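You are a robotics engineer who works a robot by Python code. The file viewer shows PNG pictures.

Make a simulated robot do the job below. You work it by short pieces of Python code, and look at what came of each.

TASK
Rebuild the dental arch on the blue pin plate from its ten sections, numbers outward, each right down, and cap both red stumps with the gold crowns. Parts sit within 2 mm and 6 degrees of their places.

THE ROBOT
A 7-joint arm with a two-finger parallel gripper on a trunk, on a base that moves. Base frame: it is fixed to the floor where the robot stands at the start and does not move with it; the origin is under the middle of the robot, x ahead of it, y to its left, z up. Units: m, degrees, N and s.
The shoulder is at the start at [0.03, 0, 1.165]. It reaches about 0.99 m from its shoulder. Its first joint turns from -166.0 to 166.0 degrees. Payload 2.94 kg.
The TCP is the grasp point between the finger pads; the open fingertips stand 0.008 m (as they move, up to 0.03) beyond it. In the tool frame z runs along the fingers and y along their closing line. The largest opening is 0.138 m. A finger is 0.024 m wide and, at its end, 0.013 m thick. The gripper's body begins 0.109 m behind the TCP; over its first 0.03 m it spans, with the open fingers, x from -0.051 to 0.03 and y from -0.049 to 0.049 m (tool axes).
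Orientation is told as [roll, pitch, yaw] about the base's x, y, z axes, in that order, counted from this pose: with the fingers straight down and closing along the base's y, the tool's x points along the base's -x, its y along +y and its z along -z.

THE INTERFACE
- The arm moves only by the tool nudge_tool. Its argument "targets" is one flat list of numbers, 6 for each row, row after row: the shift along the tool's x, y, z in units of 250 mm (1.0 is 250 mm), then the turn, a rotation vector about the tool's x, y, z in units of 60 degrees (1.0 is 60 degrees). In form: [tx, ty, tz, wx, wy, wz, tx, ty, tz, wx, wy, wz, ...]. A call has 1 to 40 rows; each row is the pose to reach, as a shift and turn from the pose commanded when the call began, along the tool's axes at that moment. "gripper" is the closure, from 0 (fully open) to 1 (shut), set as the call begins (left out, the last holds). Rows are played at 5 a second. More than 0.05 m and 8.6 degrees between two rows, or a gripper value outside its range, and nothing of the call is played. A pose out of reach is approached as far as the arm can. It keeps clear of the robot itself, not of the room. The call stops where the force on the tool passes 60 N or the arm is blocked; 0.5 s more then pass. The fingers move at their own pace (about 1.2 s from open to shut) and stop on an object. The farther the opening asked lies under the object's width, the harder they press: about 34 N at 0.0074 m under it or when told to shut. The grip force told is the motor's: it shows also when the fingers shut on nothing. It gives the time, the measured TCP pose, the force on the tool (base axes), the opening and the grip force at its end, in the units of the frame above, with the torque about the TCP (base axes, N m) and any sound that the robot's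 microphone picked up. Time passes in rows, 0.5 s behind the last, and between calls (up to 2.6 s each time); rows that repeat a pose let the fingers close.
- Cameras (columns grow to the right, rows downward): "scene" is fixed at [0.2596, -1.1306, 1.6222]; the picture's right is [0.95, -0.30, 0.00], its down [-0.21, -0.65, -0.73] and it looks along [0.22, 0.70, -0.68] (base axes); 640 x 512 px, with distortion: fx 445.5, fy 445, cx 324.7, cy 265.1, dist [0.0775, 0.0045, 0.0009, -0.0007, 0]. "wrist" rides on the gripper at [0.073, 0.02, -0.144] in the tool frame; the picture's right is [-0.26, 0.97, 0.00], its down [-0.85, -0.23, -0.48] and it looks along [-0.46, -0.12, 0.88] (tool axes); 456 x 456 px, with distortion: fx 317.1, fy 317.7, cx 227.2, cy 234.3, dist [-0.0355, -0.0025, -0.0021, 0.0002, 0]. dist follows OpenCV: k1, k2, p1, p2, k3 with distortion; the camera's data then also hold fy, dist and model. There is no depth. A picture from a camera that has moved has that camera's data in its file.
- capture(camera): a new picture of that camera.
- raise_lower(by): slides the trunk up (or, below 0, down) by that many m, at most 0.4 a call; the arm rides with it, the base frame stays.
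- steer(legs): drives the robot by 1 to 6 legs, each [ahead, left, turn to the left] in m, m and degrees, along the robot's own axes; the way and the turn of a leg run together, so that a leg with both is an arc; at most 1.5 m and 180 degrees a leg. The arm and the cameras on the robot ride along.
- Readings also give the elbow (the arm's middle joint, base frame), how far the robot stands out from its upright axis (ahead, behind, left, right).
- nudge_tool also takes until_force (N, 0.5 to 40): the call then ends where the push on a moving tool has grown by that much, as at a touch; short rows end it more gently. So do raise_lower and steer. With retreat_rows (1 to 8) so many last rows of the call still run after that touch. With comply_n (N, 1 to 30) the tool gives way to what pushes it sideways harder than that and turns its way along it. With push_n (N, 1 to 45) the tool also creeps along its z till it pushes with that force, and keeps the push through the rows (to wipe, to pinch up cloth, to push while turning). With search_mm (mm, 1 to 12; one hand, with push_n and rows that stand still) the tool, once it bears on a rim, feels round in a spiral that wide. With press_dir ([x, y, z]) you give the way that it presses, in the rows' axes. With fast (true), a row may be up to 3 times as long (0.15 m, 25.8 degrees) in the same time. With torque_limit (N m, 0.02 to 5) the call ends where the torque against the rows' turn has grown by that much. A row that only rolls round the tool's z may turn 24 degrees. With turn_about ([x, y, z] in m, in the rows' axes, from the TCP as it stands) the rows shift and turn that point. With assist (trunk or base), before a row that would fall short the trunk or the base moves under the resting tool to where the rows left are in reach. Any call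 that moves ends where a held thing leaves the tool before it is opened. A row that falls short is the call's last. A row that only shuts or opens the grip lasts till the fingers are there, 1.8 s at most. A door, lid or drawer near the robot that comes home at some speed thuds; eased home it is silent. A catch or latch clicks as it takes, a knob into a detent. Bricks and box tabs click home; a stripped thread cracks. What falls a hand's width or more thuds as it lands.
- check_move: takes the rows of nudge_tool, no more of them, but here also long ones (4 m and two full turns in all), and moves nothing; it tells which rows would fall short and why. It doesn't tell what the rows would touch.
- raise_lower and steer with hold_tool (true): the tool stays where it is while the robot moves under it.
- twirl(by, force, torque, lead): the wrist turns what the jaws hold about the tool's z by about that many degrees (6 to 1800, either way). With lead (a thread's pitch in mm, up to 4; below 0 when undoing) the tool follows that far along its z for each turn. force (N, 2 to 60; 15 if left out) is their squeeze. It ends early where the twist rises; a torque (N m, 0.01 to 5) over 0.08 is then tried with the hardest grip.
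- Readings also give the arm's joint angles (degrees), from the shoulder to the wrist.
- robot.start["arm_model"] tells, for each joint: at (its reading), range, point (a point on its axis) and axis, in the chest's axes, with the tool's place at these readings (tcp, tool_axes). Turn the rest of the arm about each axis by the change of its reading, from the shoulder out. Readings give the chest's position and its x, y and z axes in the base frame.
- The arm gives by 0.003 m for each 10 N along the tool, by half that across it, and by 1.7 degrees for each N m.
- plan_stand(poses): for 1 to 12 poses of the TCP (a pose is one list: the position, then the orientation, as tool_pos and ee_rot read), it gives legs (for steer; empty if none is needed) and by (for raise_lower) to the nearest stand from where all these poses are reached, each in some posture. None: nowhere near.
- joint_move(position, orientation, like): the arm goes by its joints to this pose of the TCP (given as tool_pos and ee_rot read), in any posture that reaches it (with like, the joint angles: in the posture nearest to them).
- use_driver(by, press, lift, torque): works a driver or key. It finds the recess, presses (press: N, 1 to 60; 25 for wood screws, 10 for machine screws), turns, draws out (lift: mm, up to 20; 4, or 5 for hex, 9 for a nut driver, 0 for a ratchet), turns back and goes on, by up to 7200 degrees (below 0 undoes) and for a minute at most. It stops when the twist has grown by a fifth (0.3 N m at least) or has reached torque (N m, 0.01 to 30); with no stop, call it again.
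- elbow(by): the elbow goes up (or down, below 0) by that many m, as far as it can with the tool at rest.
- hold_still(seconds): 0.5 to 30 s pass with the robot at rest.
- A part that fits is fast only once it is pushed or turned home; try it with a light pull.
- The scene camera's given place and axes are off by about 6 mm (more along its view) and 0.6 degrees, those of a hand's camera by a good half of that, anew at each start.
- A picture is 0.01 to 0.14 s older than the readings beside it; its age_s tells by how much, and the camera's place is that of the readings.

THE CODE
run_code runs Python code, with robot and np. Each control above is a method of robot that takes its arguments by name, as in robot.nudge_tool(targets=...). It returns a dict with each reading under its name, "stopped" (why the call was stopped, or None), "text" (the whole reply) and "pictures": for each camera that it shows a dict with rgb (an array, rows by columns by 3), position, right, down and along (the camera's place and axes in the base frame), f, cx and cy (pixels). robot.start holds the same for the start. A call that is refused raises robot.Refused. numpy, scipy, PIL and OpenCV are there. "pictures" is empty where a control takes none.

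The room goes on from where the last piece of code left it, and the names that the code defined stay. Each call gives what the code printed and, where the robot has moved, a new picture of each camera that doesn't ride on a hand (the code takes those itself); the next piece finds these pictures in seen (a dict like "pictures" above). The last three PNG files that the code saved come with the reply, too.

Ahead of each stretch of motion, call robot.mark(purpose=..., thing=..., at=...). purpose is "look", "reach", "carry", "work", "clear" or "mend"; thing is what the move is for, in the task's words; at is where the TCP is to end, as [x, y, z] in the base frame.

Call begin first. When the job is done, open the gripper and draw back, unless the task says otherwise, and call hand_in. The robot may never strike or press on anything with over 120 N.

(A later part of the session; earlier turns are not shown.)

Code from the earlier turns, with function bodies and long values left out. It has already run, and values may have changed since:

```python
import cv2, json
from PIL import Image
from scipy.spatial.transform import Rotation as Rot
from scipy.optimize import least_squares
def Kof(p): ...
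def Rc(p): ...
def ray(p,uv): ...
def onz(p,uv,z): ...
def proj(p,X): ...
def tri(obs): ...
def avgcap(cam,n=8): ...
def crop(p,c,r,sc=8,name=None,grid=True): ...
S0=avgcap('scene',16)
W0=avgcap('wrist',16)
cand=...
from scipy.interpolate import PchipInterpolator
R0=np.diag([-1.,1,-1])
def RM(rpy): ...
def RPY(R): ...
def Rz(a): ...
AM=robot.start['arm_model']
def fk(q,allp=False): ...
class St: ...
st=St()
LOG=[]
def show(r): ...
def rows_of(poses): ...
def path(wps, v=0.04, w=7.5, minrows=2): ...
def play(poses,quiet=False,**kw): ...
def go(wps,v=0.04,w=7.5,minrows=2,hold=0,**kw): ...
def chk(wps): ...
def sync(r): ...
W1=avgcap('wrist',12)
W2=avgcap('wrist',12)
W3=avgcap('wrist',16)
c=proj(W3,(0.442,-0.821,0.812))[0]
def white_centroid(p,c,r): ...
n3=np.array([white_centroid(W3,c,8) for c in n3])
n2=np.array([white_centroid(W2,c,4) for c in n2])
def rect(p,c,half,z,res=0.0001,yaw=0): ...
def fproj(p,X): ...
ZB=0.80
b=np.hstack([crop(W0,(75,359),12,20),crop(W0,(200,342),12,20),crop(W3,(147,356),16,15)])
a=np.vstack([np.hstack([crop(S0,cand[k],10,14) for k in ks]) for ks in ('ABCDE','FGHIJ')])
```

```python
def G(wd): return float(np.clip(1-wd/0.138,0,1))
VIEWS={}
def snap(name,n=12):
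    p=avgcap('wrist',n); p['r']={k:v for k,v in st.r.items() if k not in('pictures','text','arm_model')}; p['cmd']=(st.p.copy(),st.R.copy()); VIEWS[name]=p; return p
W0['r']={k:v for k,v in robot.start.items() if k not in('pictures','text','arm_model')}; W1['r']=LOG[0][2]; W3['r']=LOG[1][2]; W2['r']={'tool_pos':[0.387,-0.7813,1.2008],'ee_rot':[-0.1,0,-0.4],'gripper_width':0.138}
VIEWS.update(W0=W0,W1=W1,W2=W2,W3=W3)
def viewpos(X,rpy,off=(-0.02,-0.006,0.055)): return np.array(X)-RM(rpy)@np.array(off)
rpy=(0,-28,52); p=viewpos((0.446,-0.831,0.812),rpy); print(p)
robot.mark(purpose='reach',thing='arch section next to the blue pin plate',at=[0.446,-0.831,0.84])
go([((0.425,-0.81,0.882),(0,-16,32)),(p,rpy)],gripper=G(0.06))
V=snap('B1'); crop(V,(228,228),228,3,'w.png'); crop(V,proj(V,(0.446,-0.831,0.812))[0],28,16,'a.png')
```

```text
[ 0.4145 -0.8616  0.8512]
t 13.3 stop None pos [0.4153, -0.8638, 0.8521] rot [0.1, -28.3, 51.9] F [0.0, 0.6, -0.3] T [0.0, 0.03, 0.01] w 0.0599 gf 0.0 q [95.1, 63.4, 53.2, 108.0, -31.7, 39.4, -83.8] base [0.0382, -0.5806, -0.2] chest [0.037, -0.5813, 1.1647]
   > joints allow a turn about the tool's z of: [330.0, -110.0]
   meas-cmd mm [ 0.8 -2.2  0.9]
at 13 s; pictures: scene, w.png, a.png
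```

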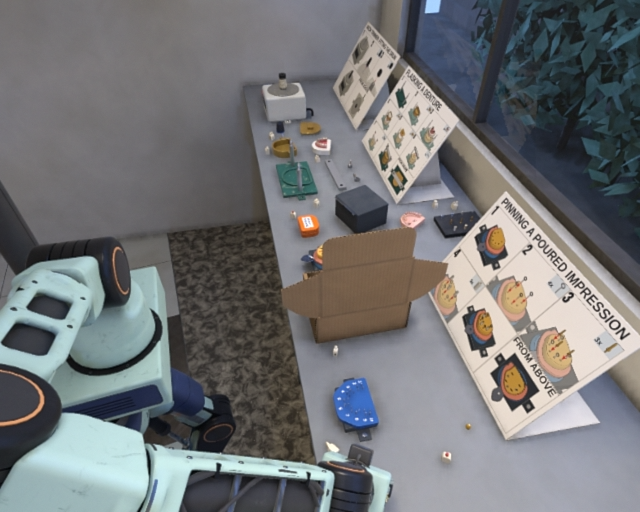

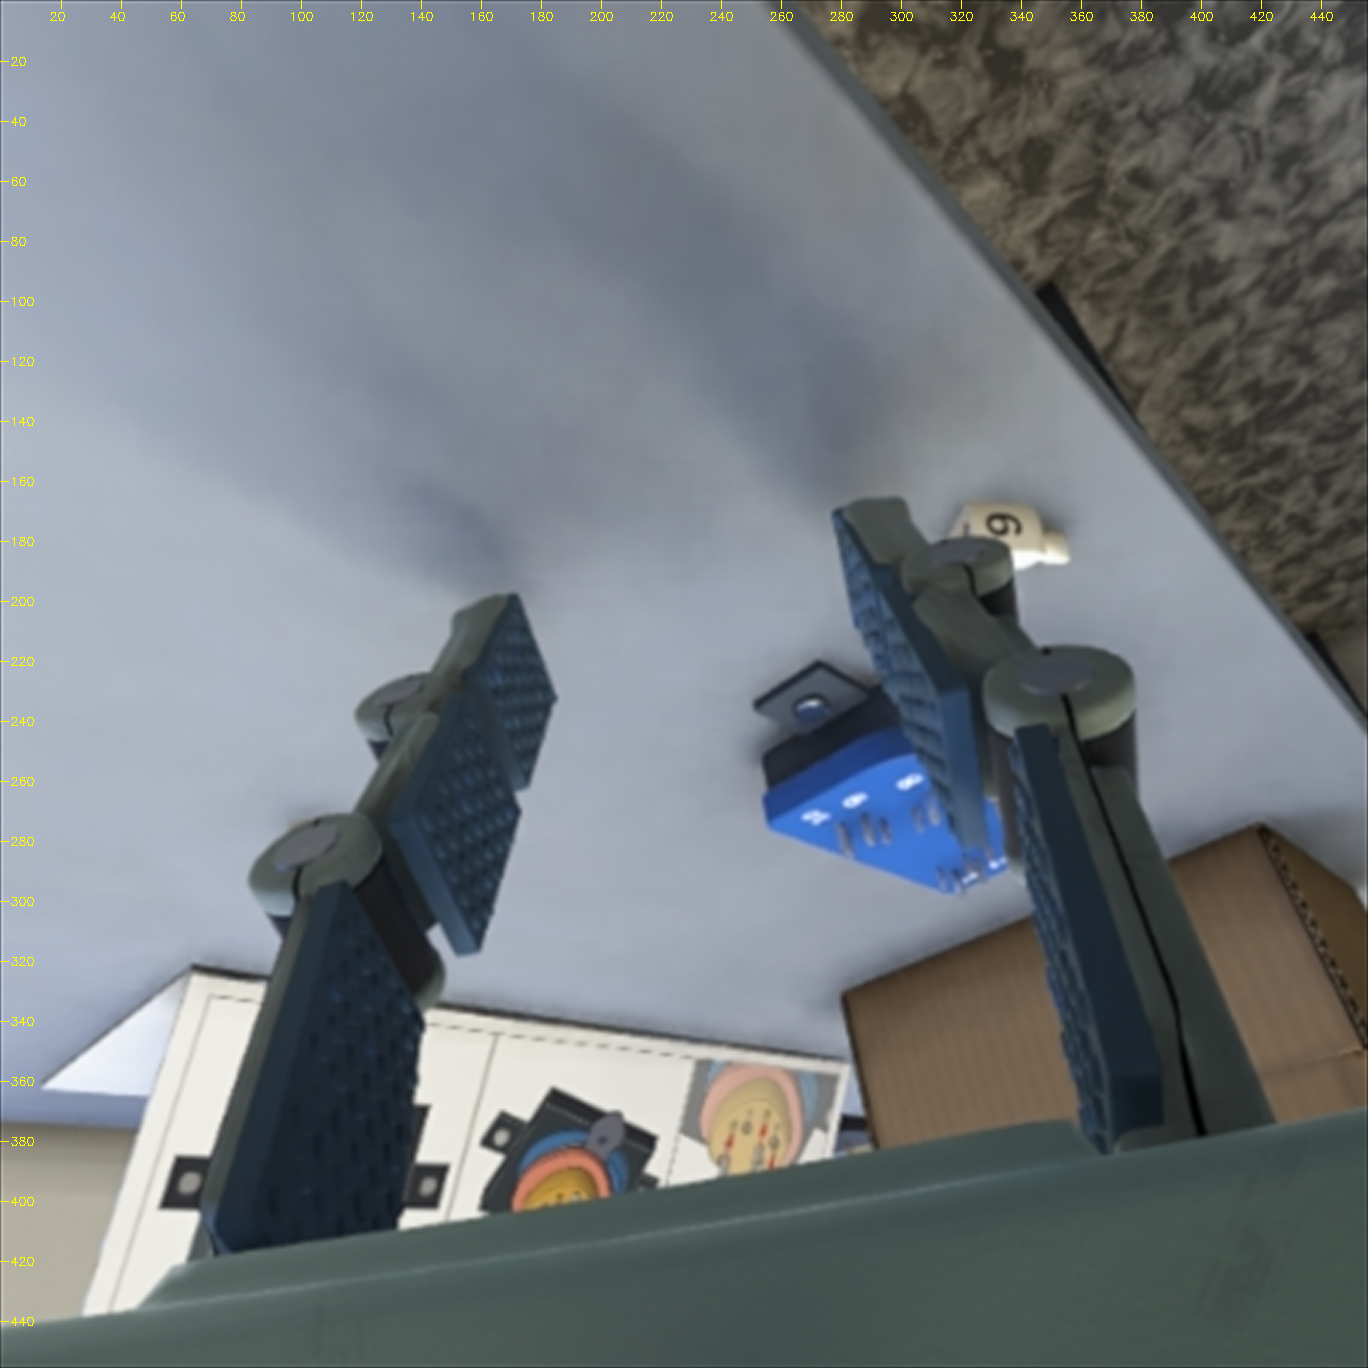

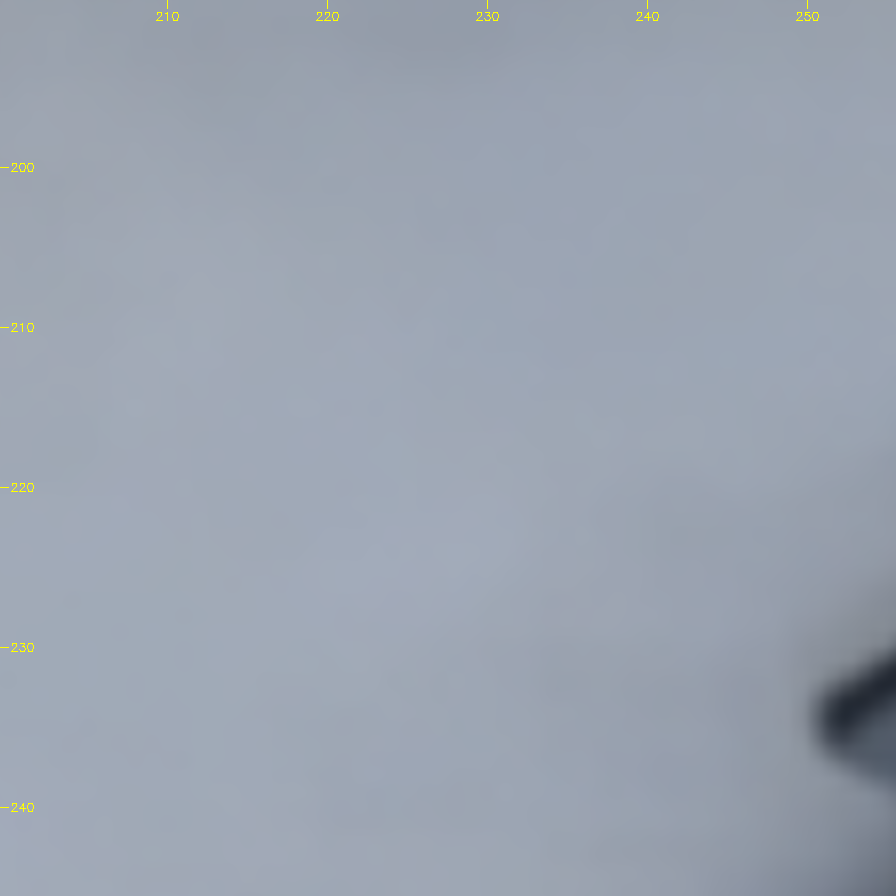

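```python
def tool_ray(p,uv):
    o,d=ray(p,uv); R=RM(p['r']['ee_rot']); return R.T@(o-p['r']['tool_pos']),R.T@d
for uv,y in [((277.5,170),0.03),((171.5,197.5),-0.03),((185.5,232),-0.03)]:
    o,d=tool_ray(V,uv); print(o,o+d*(y-o[1])/d[1])
print(onz(V,(334,174.5),0.815),onz(V,(355,182),0.808))
def jac(q):
    p,R=fk(q);J=np.zeros((6,7))
    for i in range(7):
        dq=np.array(q,float);dq[i]+=1e-3;p2,R2=fk(dq);J[:3,i]=(p2-p)/np.radians(1e-3);J[3:,i]=Rot.from_matrix(R2@R.T).as_rotvec()/np.radians(1e-3)
    return J
def ik(q,p,R,n=20):
    q=np.array(q,float)
    for i in range(n):
        a,B=fk(q);e=np.r_[p-a,Rot.from_matrix(R@B.T).as_rotvec()]
        if np.linalg.norm(e)<1e-5:break
        J=jac(q);q+=np.degrees(J.T@np.linalg.solve(J@J.T+1e-5*np.eye(6),e))
    return q
sv=(st.p,st.R,st.yaw); st.p,st.R,st.yaw=LOG[1][0],LOG[1][1],0
P,_=path([((0.425,-0.81,0.882),(0,-16,32)),(sv[0],rpy)]); st.p,st.R,st.yaw=sv
q=LOG[1][2]['joint angles']; ch=np.array(st.r['chest position'])
print(fk(q)[0]+ch, fk(st.r['joint angles'])[0]+ch, LOG[1][2]['elbow'],st.r['elbow'])
for p_,R_ in P:
    q=ik(q,p_-ch,R_); print(p_,RPY(R_).round(),q.round(),p_+R_@[0,-0.036,0.028])
crop(V,(335,180),28,16,'a.png'); crop(seen['scene'],(350,440),50,10,'b.png')
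```

```text
[ 0.0718  0.0208 -0.1424] [ 0.0307  0.03   -0.0206]
[ 0.0718  0.0208 -0.1424] [ 0.0122 -0.03    0.0337]
[ 0.0718  0.0208 -0.1424] [-0.0129 -0.03    0.0358]
[ 0.3763 -0.8039  0.815 ] [ 0.3758 -0.7765  0.808 ]
[ 0.4354 -0.7443  0.8746] [ 0.4155 -0.8599  0.8505] [0.2486, -0.7205, 1.4449] [0.0609, -0.9154, 1.306]
[ 0.4344 -0.7503  0.8768] [ 0. -1.  3.] [ 42.  34.  19. 123. -24.  26.  -7.] [ 0.4369 -0.7862  0.8488]
[ 0.4329 -0.7615  0.8794] [ 0. -4.  9.] [ 47.  33.  22. 124. -25.  23. -15.] [ 0.4406 -0.7967  0.8514]
[ 0.4309 -0.7745  0.881 ] [ 0. -7. 16.] [ 55.  34.  27. 125. -26.  21. -24.] [ 0.4441 -0.8082  0.8533]
[ 0.4287 -0.7882  0.8818] [ -0. -11.  22.] [ 64.  36.  32. 125. -27.  20. -35.] [ 0.4472 -0.8195  0.8543]
[ 0.4263 -0.8024  0.882 ] [ -0. -14.  29.] [ 73.  39.  38. 124. -27.  21. -46.] [ 0.4496 -0.8307  0.8548]
[ 0.4237 -0.8172  0.881 ] [ -0. -18.  35.] [ 81.  44.  44. 122. -28.  24. -56.] [ 0.4514 -0.8418  0.8543]
[ 0.4206 -0.833   0.8733] [  0. -21.  41.] [ 88.  50.  48. 118. -30.  28. -66.] [ 0.4521 -0.8532  0.8473]
[ 0.4175 -0.8479  0.8623] [  0. -25.  47.] [ 92.  57.  51. 113. -31.  33. -76.] [ 0.4518 -0.8638  0.8369]
[ 0.4154 -0.8575  0.8545] [  0. -27.  51.] [ 94.  61.  52. 110. -31.  37. -81.] [ 0.4513 -0.8706  0.8295]
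[ 0.4145 -0.8616  0.8512] [  0. -28.  52.] [ 95.  63.  53. 108. -31.  39. -84.] [ 0.451  -0.8734  0.8265]
at 13 s; pictures: a.png, b.png
```

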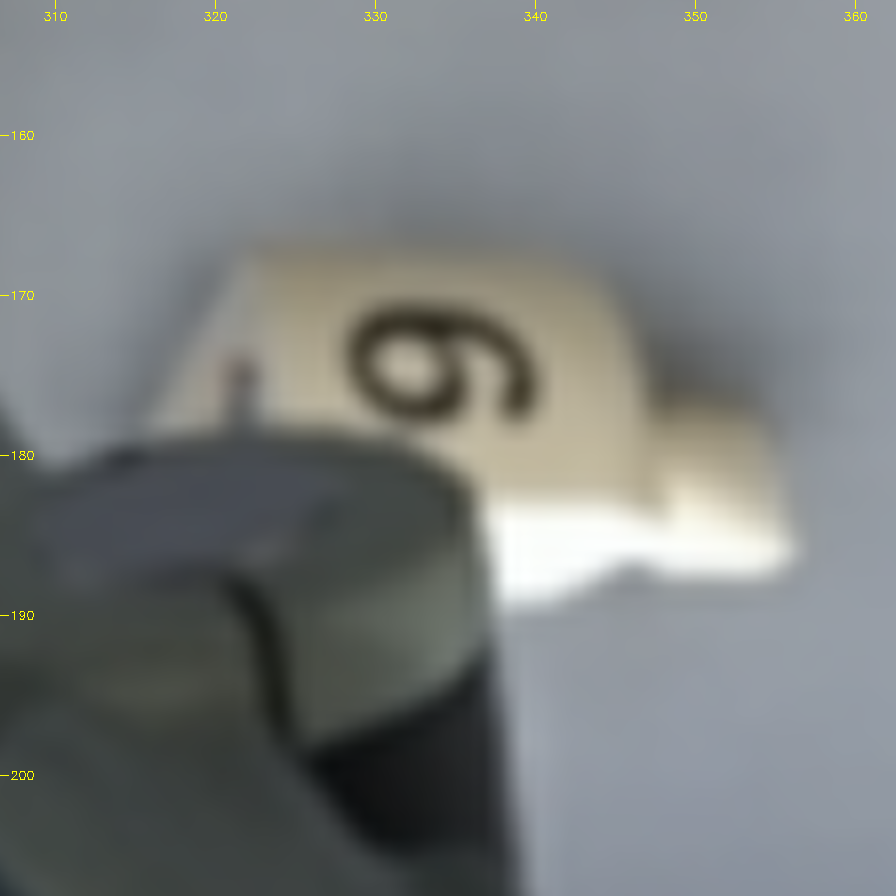

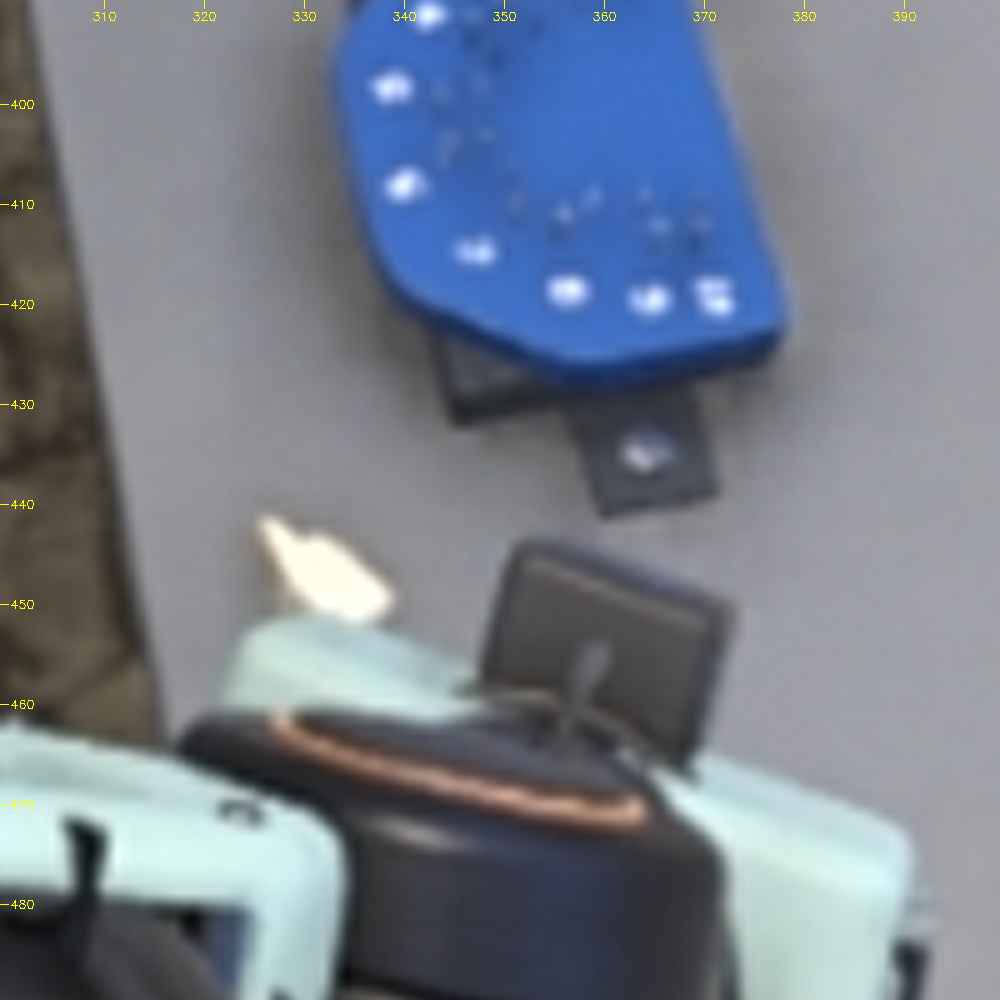

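```python
W1['cmd']=LOG[0][:2]; W3['cmd']=LOG[1][:2]; W0['cmd']=(np.array(robot.start['tool_pos']),RM([0,0,0])); W2['cmd']=(np.array([0.387,-0.7813,1.2008]),RM([-0.1,0,-0.4]))
for k,p in VIEWS.items():
    R=RM(p['r']['ee_rot']); print(k,R.T@(p['position']-p['r']['tool_pos']),p['cmd'][1].T@(p['position']-p['cmd'][0]),(R.T@Rc(p)).T.ravel())
for i in range(3): print(robot.capture(camera='wrist')['pictures']['wrist']['position'])
def gam(p,g=0.6):
    q=dict(p); q['rgb']=(255*(p['rgb']/255.)**g).astype(np.uint8); return q
a=np.vstack([np.hstack([crop(gam(W3),(100,250),30,11),crop(gam(W3),(378,184),30,11)]),np.hstack([crop(gam(V),(172,216),30,11),crop(gam(V),(288,186),30,11)])]); Image.fromarray(a).save('a.png')
```

```text
W0 [ 0.0712  0.0203 -0.1453] [ 0.0712  0.0203 -0.1453] [-0.2629  0.9648 -0.0001 -0.8491 -0.2314 -0.4748 -0.4581 -0.1247  0.8801]
W1 [ 0.0731  0.0205 -0.1454] [ 0.0708  0.0215 -0.1469] [-0.261   0.9653  0.0006 -0.8494 -0.2294 -0.4753 -0.4587 -0.1245  0.8798]
W2 [ 0.0716  0.0187 -0.1453] [ 0.0716  0.0187 -0.1453] [-0.2615  0.9652 -0.0005 -0.849  -0.2302 -0.4756 -0.4591 -0.124   0.8797]
W3 [ 0.0729  0.0204 -0.1447] [ 0.0727  0.0185 -0.1447] [-0.2621  0.965  -0.0017 -0.849  -0.2314 -0.4751 -0.4589 -0.1231  0.8799]
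B1 [ 0.0718  0.0208 -0.1424] [ 0.0732  0.0188 -0.1435] [-0.2612  0.9653  0.002  -0.8486 -0.2287 -0.4771 -0.4601 -0.1263  0.8789]
[ 0.3184 -0.954   0.9435]
[ 0.3184 -0.954   0.9435]
[ 0.3184 -0.954   0.9435]
at 13 s; pictures: a.png
```

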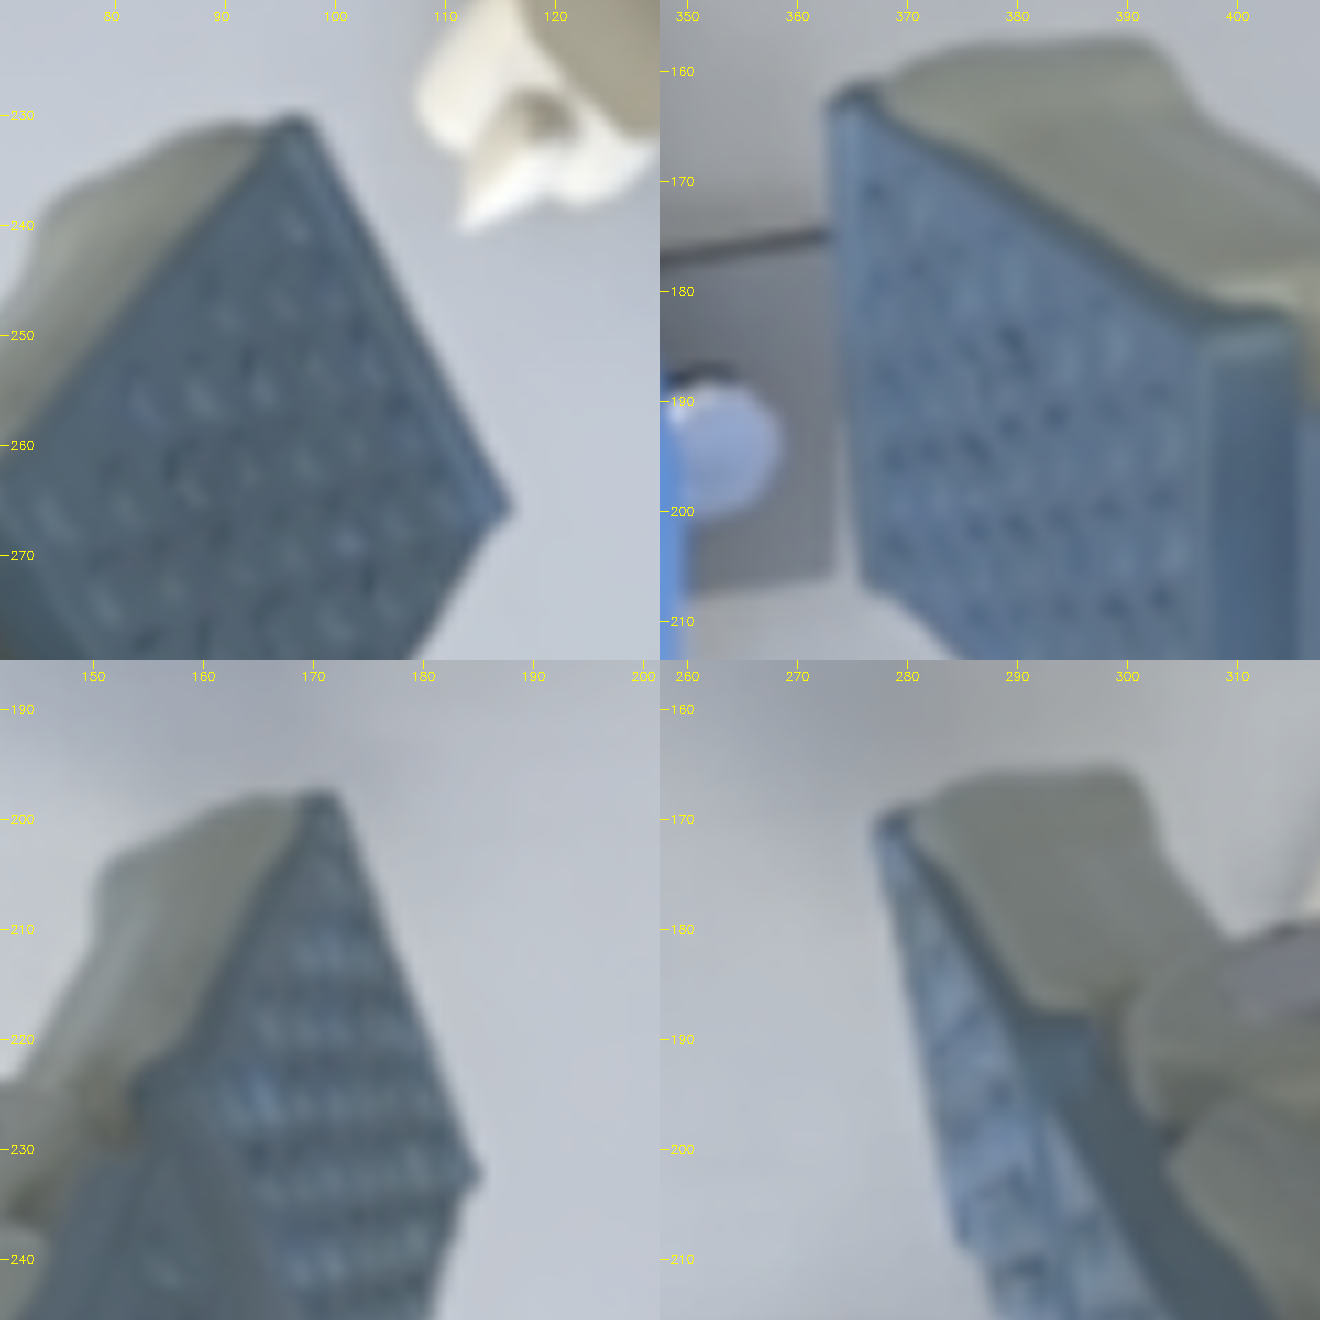

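```python
Rn=Rot.from_matrix([RM(p['r']['ee_rot']).T@Rc(p) for p in VIEWS.values()]).mean().as_matrix(); tn=np.array([0.0725,0.020,-0.1445])
def toolcam(t,R):
    p={k:W3[k] for k in('f','fy','cx','cy','dist')}; p.update(position=np.array(t),right=R[:,0],down=R[:,1],along=R[:,2]); return p
FT=[(0.138,[(97.8,230.3),(116.3,265.8),(362.9,162.3),(366.0,207.0)]),(0.0599,[(172.2,197.7),(185.5,232.6),(276.7,170.3),(284.6,208.5)])]
def res(x):
    c=toolcam(tn+x[:3]/1000,Rot.from_rotvec(np.radians(x[3:6])).as_matrix()@Rn); e=[]
    for i,(wd,uv) in enumerate(FT):
        h=x[6]/1000;y=wd/2+x[7]/1000;z=x[8+i]/1000
        e+=list(((fproj(c,np.array([[h,-y,z],[-h,-y,z],[h,y,z],[-h,y,z]]))-uv)/0.3).ravel())
    return np.r_[e,x[:3]/3,x[3:6]/0.3,(x[8]-8)/0.5,x[7]/1]
s=least_squares(res,[0,0,0,0,0,0,12,0,8,27]); print(s.x,s.fun.round(1)); print(np.sqrt(np.diag(np.linalg.inv(s.jac.T@s.jac))))
```

```text
[-3.3739 -1.6447  3.5257  0.1687 -0.0255  0.1115 11.8522  0.5321  7.9021 28.7461] [-0.6 -0.3  0.2  0.4 -0.4  1.1 -0.2 -1.   0.1 -0.6  0.3  0.5  0.5 -0.2  0.2  0.1 -1.1 -0.5  1.2  0.6 -0.1  0.4 -0.2  0.5]
[0.6781 0.8392 0.7993 0.2332 0.2625 0.1124 0.0745 0.1889 0.4935 0.6433]
at 13 s; pictures: none, as the robot has not moved
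```

```python
HE=[tn+s.x[:3]/1000,Rot.from_rotvec(np.radians(s.x[3:6])).as_matrix()@Rn]
AX=np.array(AM['axis']);AX/=np.linalg.norm(AX,axis=1)[:,None];PT=np.array(AM['point']);Q0=np.array(AM['at']);RNG=np.array(AM['range'])
def fkJ(q):
    R=np.eye(3);t=np.zeros(3);P=[];A=[]
    for i in range(7):
        P.append(R@PT[i]+t);A.append(R@AX[i]);M=cv2.Rodrigues(AX[i]*np.radians(q[i]-Q0[i]))[0]
        t=t+R@(PT[i]-M@PT[i]);R=R@M
    pos=R@np.array(AM['tcp'])+t;P=np.array(P);A=np.array(A)
    return pos,R@R0,np.vstack([np.cross(A,pos-P).T,A.T]),P
def ik(q,p,R,n=8):
    q=np.array(q,float)
    for i in range(n):
        a,B,J,P=fkJ(q);e=np.r_[p-a,cv2.Rodrigues(R@B.T)[0].ravel()]
        if np.linalg.norm(e)<1e-4:break
        q+=np.degrees(J.T@np.linalg.solve(J@J.T+1e-4*np.eye(6),e))
    return q
def cur6():
    r0=RPY(st.R); r0[2]+=360*round((st.yaw-r0[2])/360); return np.r_[st.p,r0]
def path(wps,v=0.04,w=7.5,minrows=2,jr=5.0,start=None,q=None,chest=None):
    X=np.array([cur6() if start is None else start]+[np.r_[p,r] for p,r in wps],float)
    d=np.maximum(np.linalg.norm(np.diff(X[:,:3],axis=0),axis=1)/0.04,np.linalg.norm(np.diff(X[:,3:],axis=0),axis=1)/15)+1e-6
    f=PchipInterpolator(np.r_[0,np.cumsum(d)],X); u=np.linspace(0,d.sum(),150); Y=f(u)
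    ch,Ca=(np.array(st.r['chest position']),np.array(st.r['chest axes']).T) if chest is None else chest
    q=st.r['joint angles'] if q is None else q;Q=[]
    for y in Y: q=ik(q,Ca.T@(y[:3]-ch),Ca.T@RM(y[3:]));Q.append(q)
    Q=np.array(Q); st.Q=Q; st.Y=Y
    slow=np.clip((Y[1:,2]-0.86)/0.12,0,1)*0.55+0.45   # slower close over the bench
    dq=np.abs(np.diff(Q,axis=0))/np.array([1,1,1,1,1.3,1.3,2.])
    dd=np.max([np.linalg.norm(np.diff(Y[:,:3],axis=0),axis=1)/np.minimum(v,0.04*slow),np.linalg.norm(np.diff(Y[:,3:],axis=0),axis=1)/w,dq.max(1)/(jr*slow)],0)+1e-9
    s=np.r_[0,np.cumsum(dd)]; n=minrows
    while True:
        k=np.arange(n); prof=np.minimum(1,np.minimum((k+1)/2.5,(n-k-0.3)/3.0))
        if prof.sum()>=s[-1]: break
        n+=1
    Z=f(np.interp(np.cumsum(prof)/prof.sum()*s[-1],s,u))
    return [(z[:3],RM(z[3:])) for z in Z],X[-1,5]
def sim(*legs,chest=None):
    s6=None;q=None
    for wps in legs:
        P,_=path(wps,start=s6,q=q,chest=chest); q=st.Q[-1]; s6=st.Y[-1]
        ch,Ca=(np.array(st.r['chest position']),np.array(st.r['chest axes']).T) if chest is None else chest
        print(len(P),'rows q',q.round(),'margin',np.minimum(st.Q-RNG[:,0],RNG[:,1]-st.Q).min(0).round(),'elbow',(Ca@fkJ(q)[3][3]+ch).round(2),'err',np.linalg.norm(Ca@fkJ(q)[0]+ch-s6[:3]).round(4))
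def toolpose(p):
    # mean of the two readings of the tool's pose
    R1=RM(p['r']['ee_rot']);R2=Rc(p)@Rn.T;R=Rot.from_matrix([R1,R2]).mean().as_matrix()
    return (np.array(p['r']['tool_pos'])+p['position']-R2@tn)/2,R
def camat(t,R,img=None):
    c=toolcam(t+R@HE[0],R@HE[1]); c['rgb']=img; return c
def cc(p): return camat(*toolpose(p),p['rgb'])
print('flap',tri([(cc(W2),(436,49.5)),(S0,(282.5,304))]),tri([(cc(W2),(423.5,317)),(cc(W1),(81.7,397))]))
print('B',tri([(cc(V),(356,185.5)),(seen['scene'],(326,441.5))]),onz(cc(V),(322,166.5),0.797),onz(cc(V),(340,167),0.797))
Bc=np.array([0.381,-0.790,0.803])
l1=[((0.41,-0.86,0.895),(0,-26,56)),(viewpos(Bc,(0,-14,112),(-0.02,-0.006,0.085)),(0,-14,112))]
sim(l1,[(viewpos(Bc,(0,33,125),(-0.01,0,0.03)),(0,33,125))],[((0.38,-0.82,0.9),(0,-10,90)),((0.38,-0.865,0.825),(0,-57,35))],[((0.40,-0.85,0.84),(0,0,35))],[((0.44,-0.72,0.88),(0,0,100))]); print(l1)
```

```text
flap (array([ 0.3579, -0.5639,  0.9908]), [array([ 0.1, -1.8]), array([ 0.8, -0.1])]) (array([ 0.7162, -0.5714,  0.9921]), [array([0.3, 0.7]), array([-0. , -0.6])])
B (array([ 0.3853, -0.7533,  0.7944]), [array([ 3.3, -1.5]), array([1.3, 0. ])]) [ 0.3884 -0.7962  0.797 ] [ 0.3819 -0.7847  0.797 ]
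12 rows q [  85.   59.   59.  109.  -49.   59. -114.] margin [ 68.  55.  88.  38. 115.  56.  58.] elbow [ 0.12 -0.89  1.34] err 0.0
33 rows q [  65.   56.   44.  148. -137.   64.  -30.] margin [79. 59. 88. -1. 27. 51. 58.] elbow [ 0.22 -0.86  1.35] err 0.0
43 rows q [121.  89.  59. 108. -27.  39. -98.] margin [43. 29. 84. -1. 27. 51. 74.] elbow [-0.1  -0.9   1.15] err 0.0
33 rows q [ 59.  43.  25. 117. -37.  28. -42.] margin [ 43.  29.  88.  28. 127.  76.  74.] elbow [ 0.21 -0.81  1.41] err 0.0
11 rows q [ 56.  40.  43. 123. -49.  36. -78.] margin [105.  75. 104.  24. 115.  79.  94.] elbow [ 0.22 -0.78  1.42] err 0.0
[((0.41, -0.86, 0.895), (0, -26, 56)), (array([ 0.3904, -0.8293,  0.8806]), (0, -14, 112))]
at 13 s; pictures: none, as the robot has not moved
```

```python
robot.mark(purpose='mend',thing='fallen arch section 6',at=[0.39,-0.829,0.88])
r=robot.raise_lower(by=0.06); sync(r)
l1=[(viewpos(Bc,(0,-14,116),(-0.02,-0.006,0.08)),(0,-14,116))]
sim(l1,[(viewpos(Bc,(0,32,120),(-0.01,0,0.03)),(0,32,120))])
go(l1)
V=snap('B2'); crop(V,(228,228),228,3,'w.png'); crop(V,fproj(cc(V),Bc)[0],28,16,'a.png')
```

```text
t 14.6 stop None pos [0.4141, -0.8618, 0.9106] rot [0.1, -28.3, 51.9] F [-0.1, -1.0, -0.1] T [0.0, 0.01, -0.02] w 0.0599 gf 0.0 q [95.1, 63.3, 53.1, 108.0, -31.8, 39.5, -83.7] base [0.0382, -0.5806, -0.2] chest [0.0379, -0.5812, 1.2256]
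11 rows q [  80.   65.   53.  108.  -55.   54. -115.] margin [ 69.  53.  94.  39. 109.  61.  57.] elbow [ 0.15 -0.91  1.36] err 0.0
34 rows q [  60.   67.   37.  142. -140.   69.  -24.] margin [84. 51. 94.  5. 24. 46. 57.] elbow [ 0.25 -0.87  1.34] err 0.0
t 17.0 stop None pos [0.3909, -0.8275, 0.8759] rot [0.1, -13.7, 116.3] F [0.6, 0.5, -0.2] T [0.0, 0.02, 0.01] w 0.0605 gf 0.1 q [80.5, 64.5, 52.5, 107.9, -55.0, 53.9, -115.1] base [0.0382, -0.5806, -0.2] chest [0.0373, -0.5806, 1.2258]
   > joints allow a turn about the tool's z of: [360.0, -60.0]
   meas-cmd mm [-1.7 -0.   0.1]
at 17 s; pictures: scene, w.png, a.png
```

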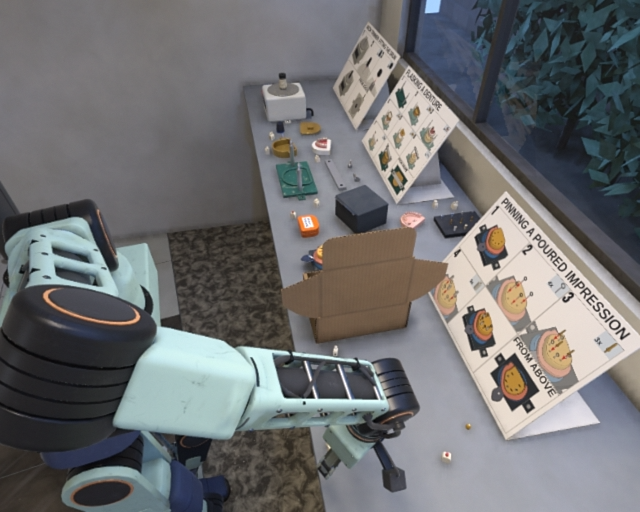

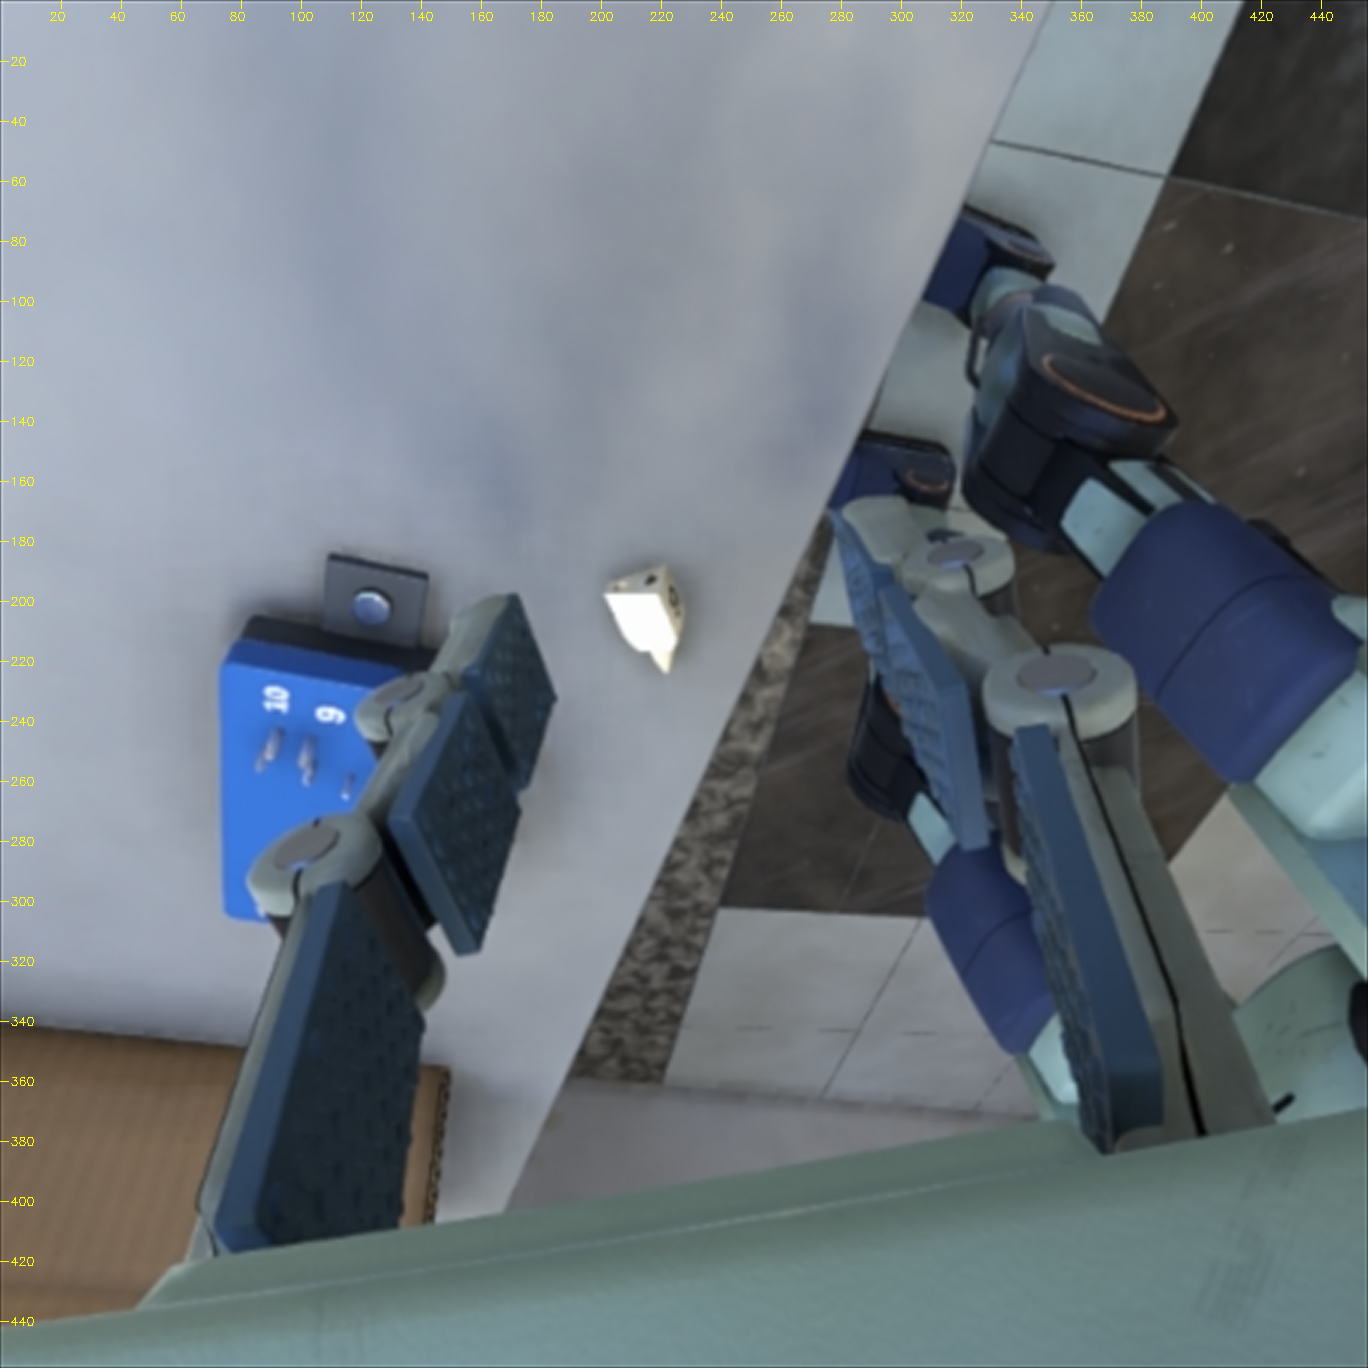

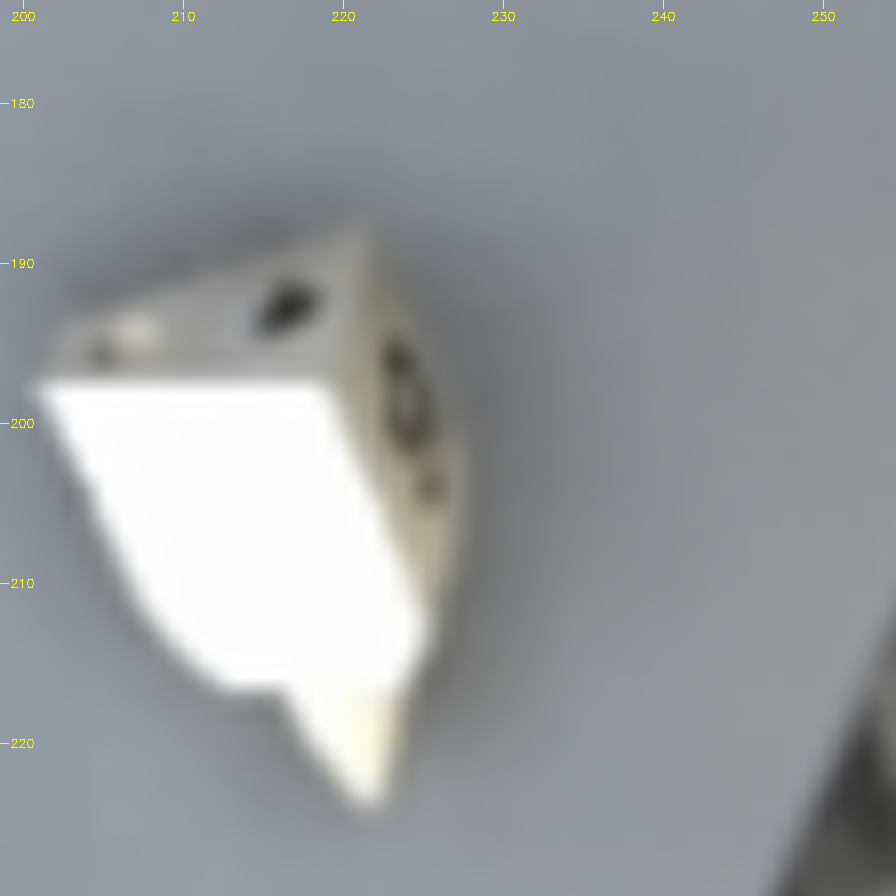

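```python
from scipy.ndimage import map_coordinates, gaussian_filter
def samp(im,uv,order=3): return map_coordinates(im,[uv[:,1],uv[:,0]],order=order,mode='nearest')
ZP=0.826
C3=cc(W3); NUM=np.array([onz(C3,uv,ZP) for uv in n3])
gg=np.mgrid[-0.0052:0.00521:0.0004,-0.0052:0.00521:0.0004].reshape(2,-1).T; gg=gg[np.linalg.norm(gg,axis=1)<0.0053]; gg=np.c_[gg,0*gg[:,0]]
def match_nums(c,search=5,verbose=False):
    T3=W3['rgb'][...,0].astype(float); im=c['rgb'][...,0].astype(float); out={}
    for k in range(10):
        u0=fproj(c,NUM[k])[0]
        if (NUM[k]-c['position'])@c['along']<0.05 or min(u0)<16 or max(u0)>440: continue
        A=np.array([(fproj(c,NUM[k]+e)[0]-u0)/0.001 for e in np.eye(3)[:2]*0.001]).T
        A3=np.array([(fproj(C3,NUM[k]+e)[0]-fproj(C3,NUM[k])[0])/0.001 for e in np.eye(3)[:2]*0.001]).T
        M=A3@np.linalg.inv(A)
        Cv=0.75**2*(M@M.T-np.eye(2)); ev,U=np.linalg.eigh(Cv); Cv=U@np.diag(np.clip(ev,0.05,None))@U.T
        kk=np.mgrid[-6:7,-6:7][::-1].reshape(2,-1).T; ker=np.exp(-0.5*np.einsum('ni,ij,nj->n',kk,np.linalg.inv(Cv),kk)).reshape(13,13); ker/=ker.sum()
        o3=n3[k].round().astype(int)-24; Tb=cv2.filter2D(T3[o3[1]:o3[1]+49,o3[0]:o3[0]+49],-1,ker)
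        t=samp(Tb,n3[k]-o3+gg[:,:2]@A3.T); t=(t-t.mean())/t.std()
        o=np.clip(u0.round().astype(int)-24,0,456-49); sub=im[o[1]:o[1]+49,o[0]:o[0]+49]; base=u0-o+gg[:,:2]@A.T
        def rs(d,order=3):
            v=samp(sub,base+d,order); return (v-v.mean())/(v.std()+1e-6)-t
        g=[(dx,dy) for dx in range(-search,search+1) for dy in range(-search,search+1)]
        d0=min(g,key=lambda d:(rs(np.array(d),1)**2).sum())
        s_=least_squares(rs,np.array(d0,float)+0.01,diff_step=None); ncc=1-np.mean(s_.fun**2)/2
        if verbose: print(k+1,s_.x.round(2),round(ncc,3))
        if ncc>0.93: out[k]=u0+s_.x
    return out
OBS={}
for k in ('W0','W2','W3','B1','B2'):
    print(k); OBS[k]=match_nums(cc(VIEWS[k]),3 if k in('W0','W2') else 5,True)
B1=VIEWS['B1'];B2=VIEWS['B2']
print(tri([(cc(B1),(322,166.5)),(cc(B2),(221.5,187.5))]))
print(tri([(cc(W3),(191.5,218.3)),(cc(W2),(239.8,155)),(cc(B1),(270.3,235.5)),(cc(B2),(123.8,202.3))]))
print(tri([(cc(W0),(214.5,321)),(cc(W1),(62,210)),(cc(W2),(378.3,99.7)),(cc(B1),(420,274.5)),(cc(B2),(149,355.5))]))
Image.fromarray(np.hstack([crop(B1,(295,270),(45,40),9),crop(B2,(105,230),(35,40),9)])).save('a.png')
```

```text
W0
1 [-0.68  0.26] 0.99
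2 [-0.69  0.09] 0.984
3 [-0.79  0.11] 0.99
4 [-0.69  0.19] 0.992
5 [-0.59  0.27] 0.985
6 [-0.63  0.29] 0.994
7 [-0.69  0.33] 0.983
8 [-0.77  0.2 ] 0.989
9 [-0.71  0.37] 0.99
10 [-0.64  0.19] 0.961
W2
1 [-1.    0.21] 0.99
2 [-1.1   0.18] 0.985
3 [-1.09  0.4 ] 0.994
4 [-0.87  0.37] 0.995
5 [-0.81  0.51] 0.986
6 [-1.07  0.31] 0.988
7 [-0.98  0.07] 0.987
8 [-0.92  0.19] 0.991
9 [-0.81  0.11] 0.993
10 [-0.75  0.19] 0.972
W3
1 [-0.  0.] 1.0
2 [-0. -0.] 1.0
3 [-0. -0.] 1.0
4 [-0.  0.] 1.0
5 [0. 0.] 1.0
6 [0. 0.] 1.0
7 [0. 0.] 1.0
8 [0. 0.] 1.0
9 [ 0. -0.] 1.0
10 [ 0. -0.] 1.0
B1
1 [-0.83  0.85] 0.892
2 [-1.26  0.93] 0.901
3 [-0.91 -0.28] 0.375
4 [ 8.04 -4.34] 0.575
5 [ 0.76 -1.96] 0.571
6 [ 7.23 -3.53] 0.618
7 [ 5.65 -2.77] 0.435
8 [-0.66  1.13] 0.986
9 [-0.45  1.06] 0.981
10 [-0.28  0.98] 0.982
B2
1 [ 0.63 -0.33] 0.461
2 [-4.04  4.56] 0.258
3 [-2.11 -3.54] 0.495
4 [ 4.31 -6.23] 0.33
5 [ 4.26 -4.  ] 0.483
6 [ 4.29 -1.05] 0.627
7 [4.8  0.09] 0.436
8 [-6.89 -3.62] 0.688
9 [ 0.05 -0.1 ] 0.995
10 [ 0.12 -0.04] 0.982
(array([ 0.387 , -0.8002,  0.8004]), [array([-0.4, -0.1]), array([0.1, 0.4])])
(array([ 0.4561, -0.7809,  0.8065]), [array([-0.9,  0.2]), array([ 0.4, -0.4]), array([-0.3,  0.1]), array([-0.5, -0.1])])
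(array([ 0.4314, -0.5472,  0.8021]), [array([0.1, 0.5]), array([-0.4, -0.8]), array([0. , 0.3]), array([-0. , -0.7]), array([-0.7,  0.3])])
at 17 s; pictures: a.png
```

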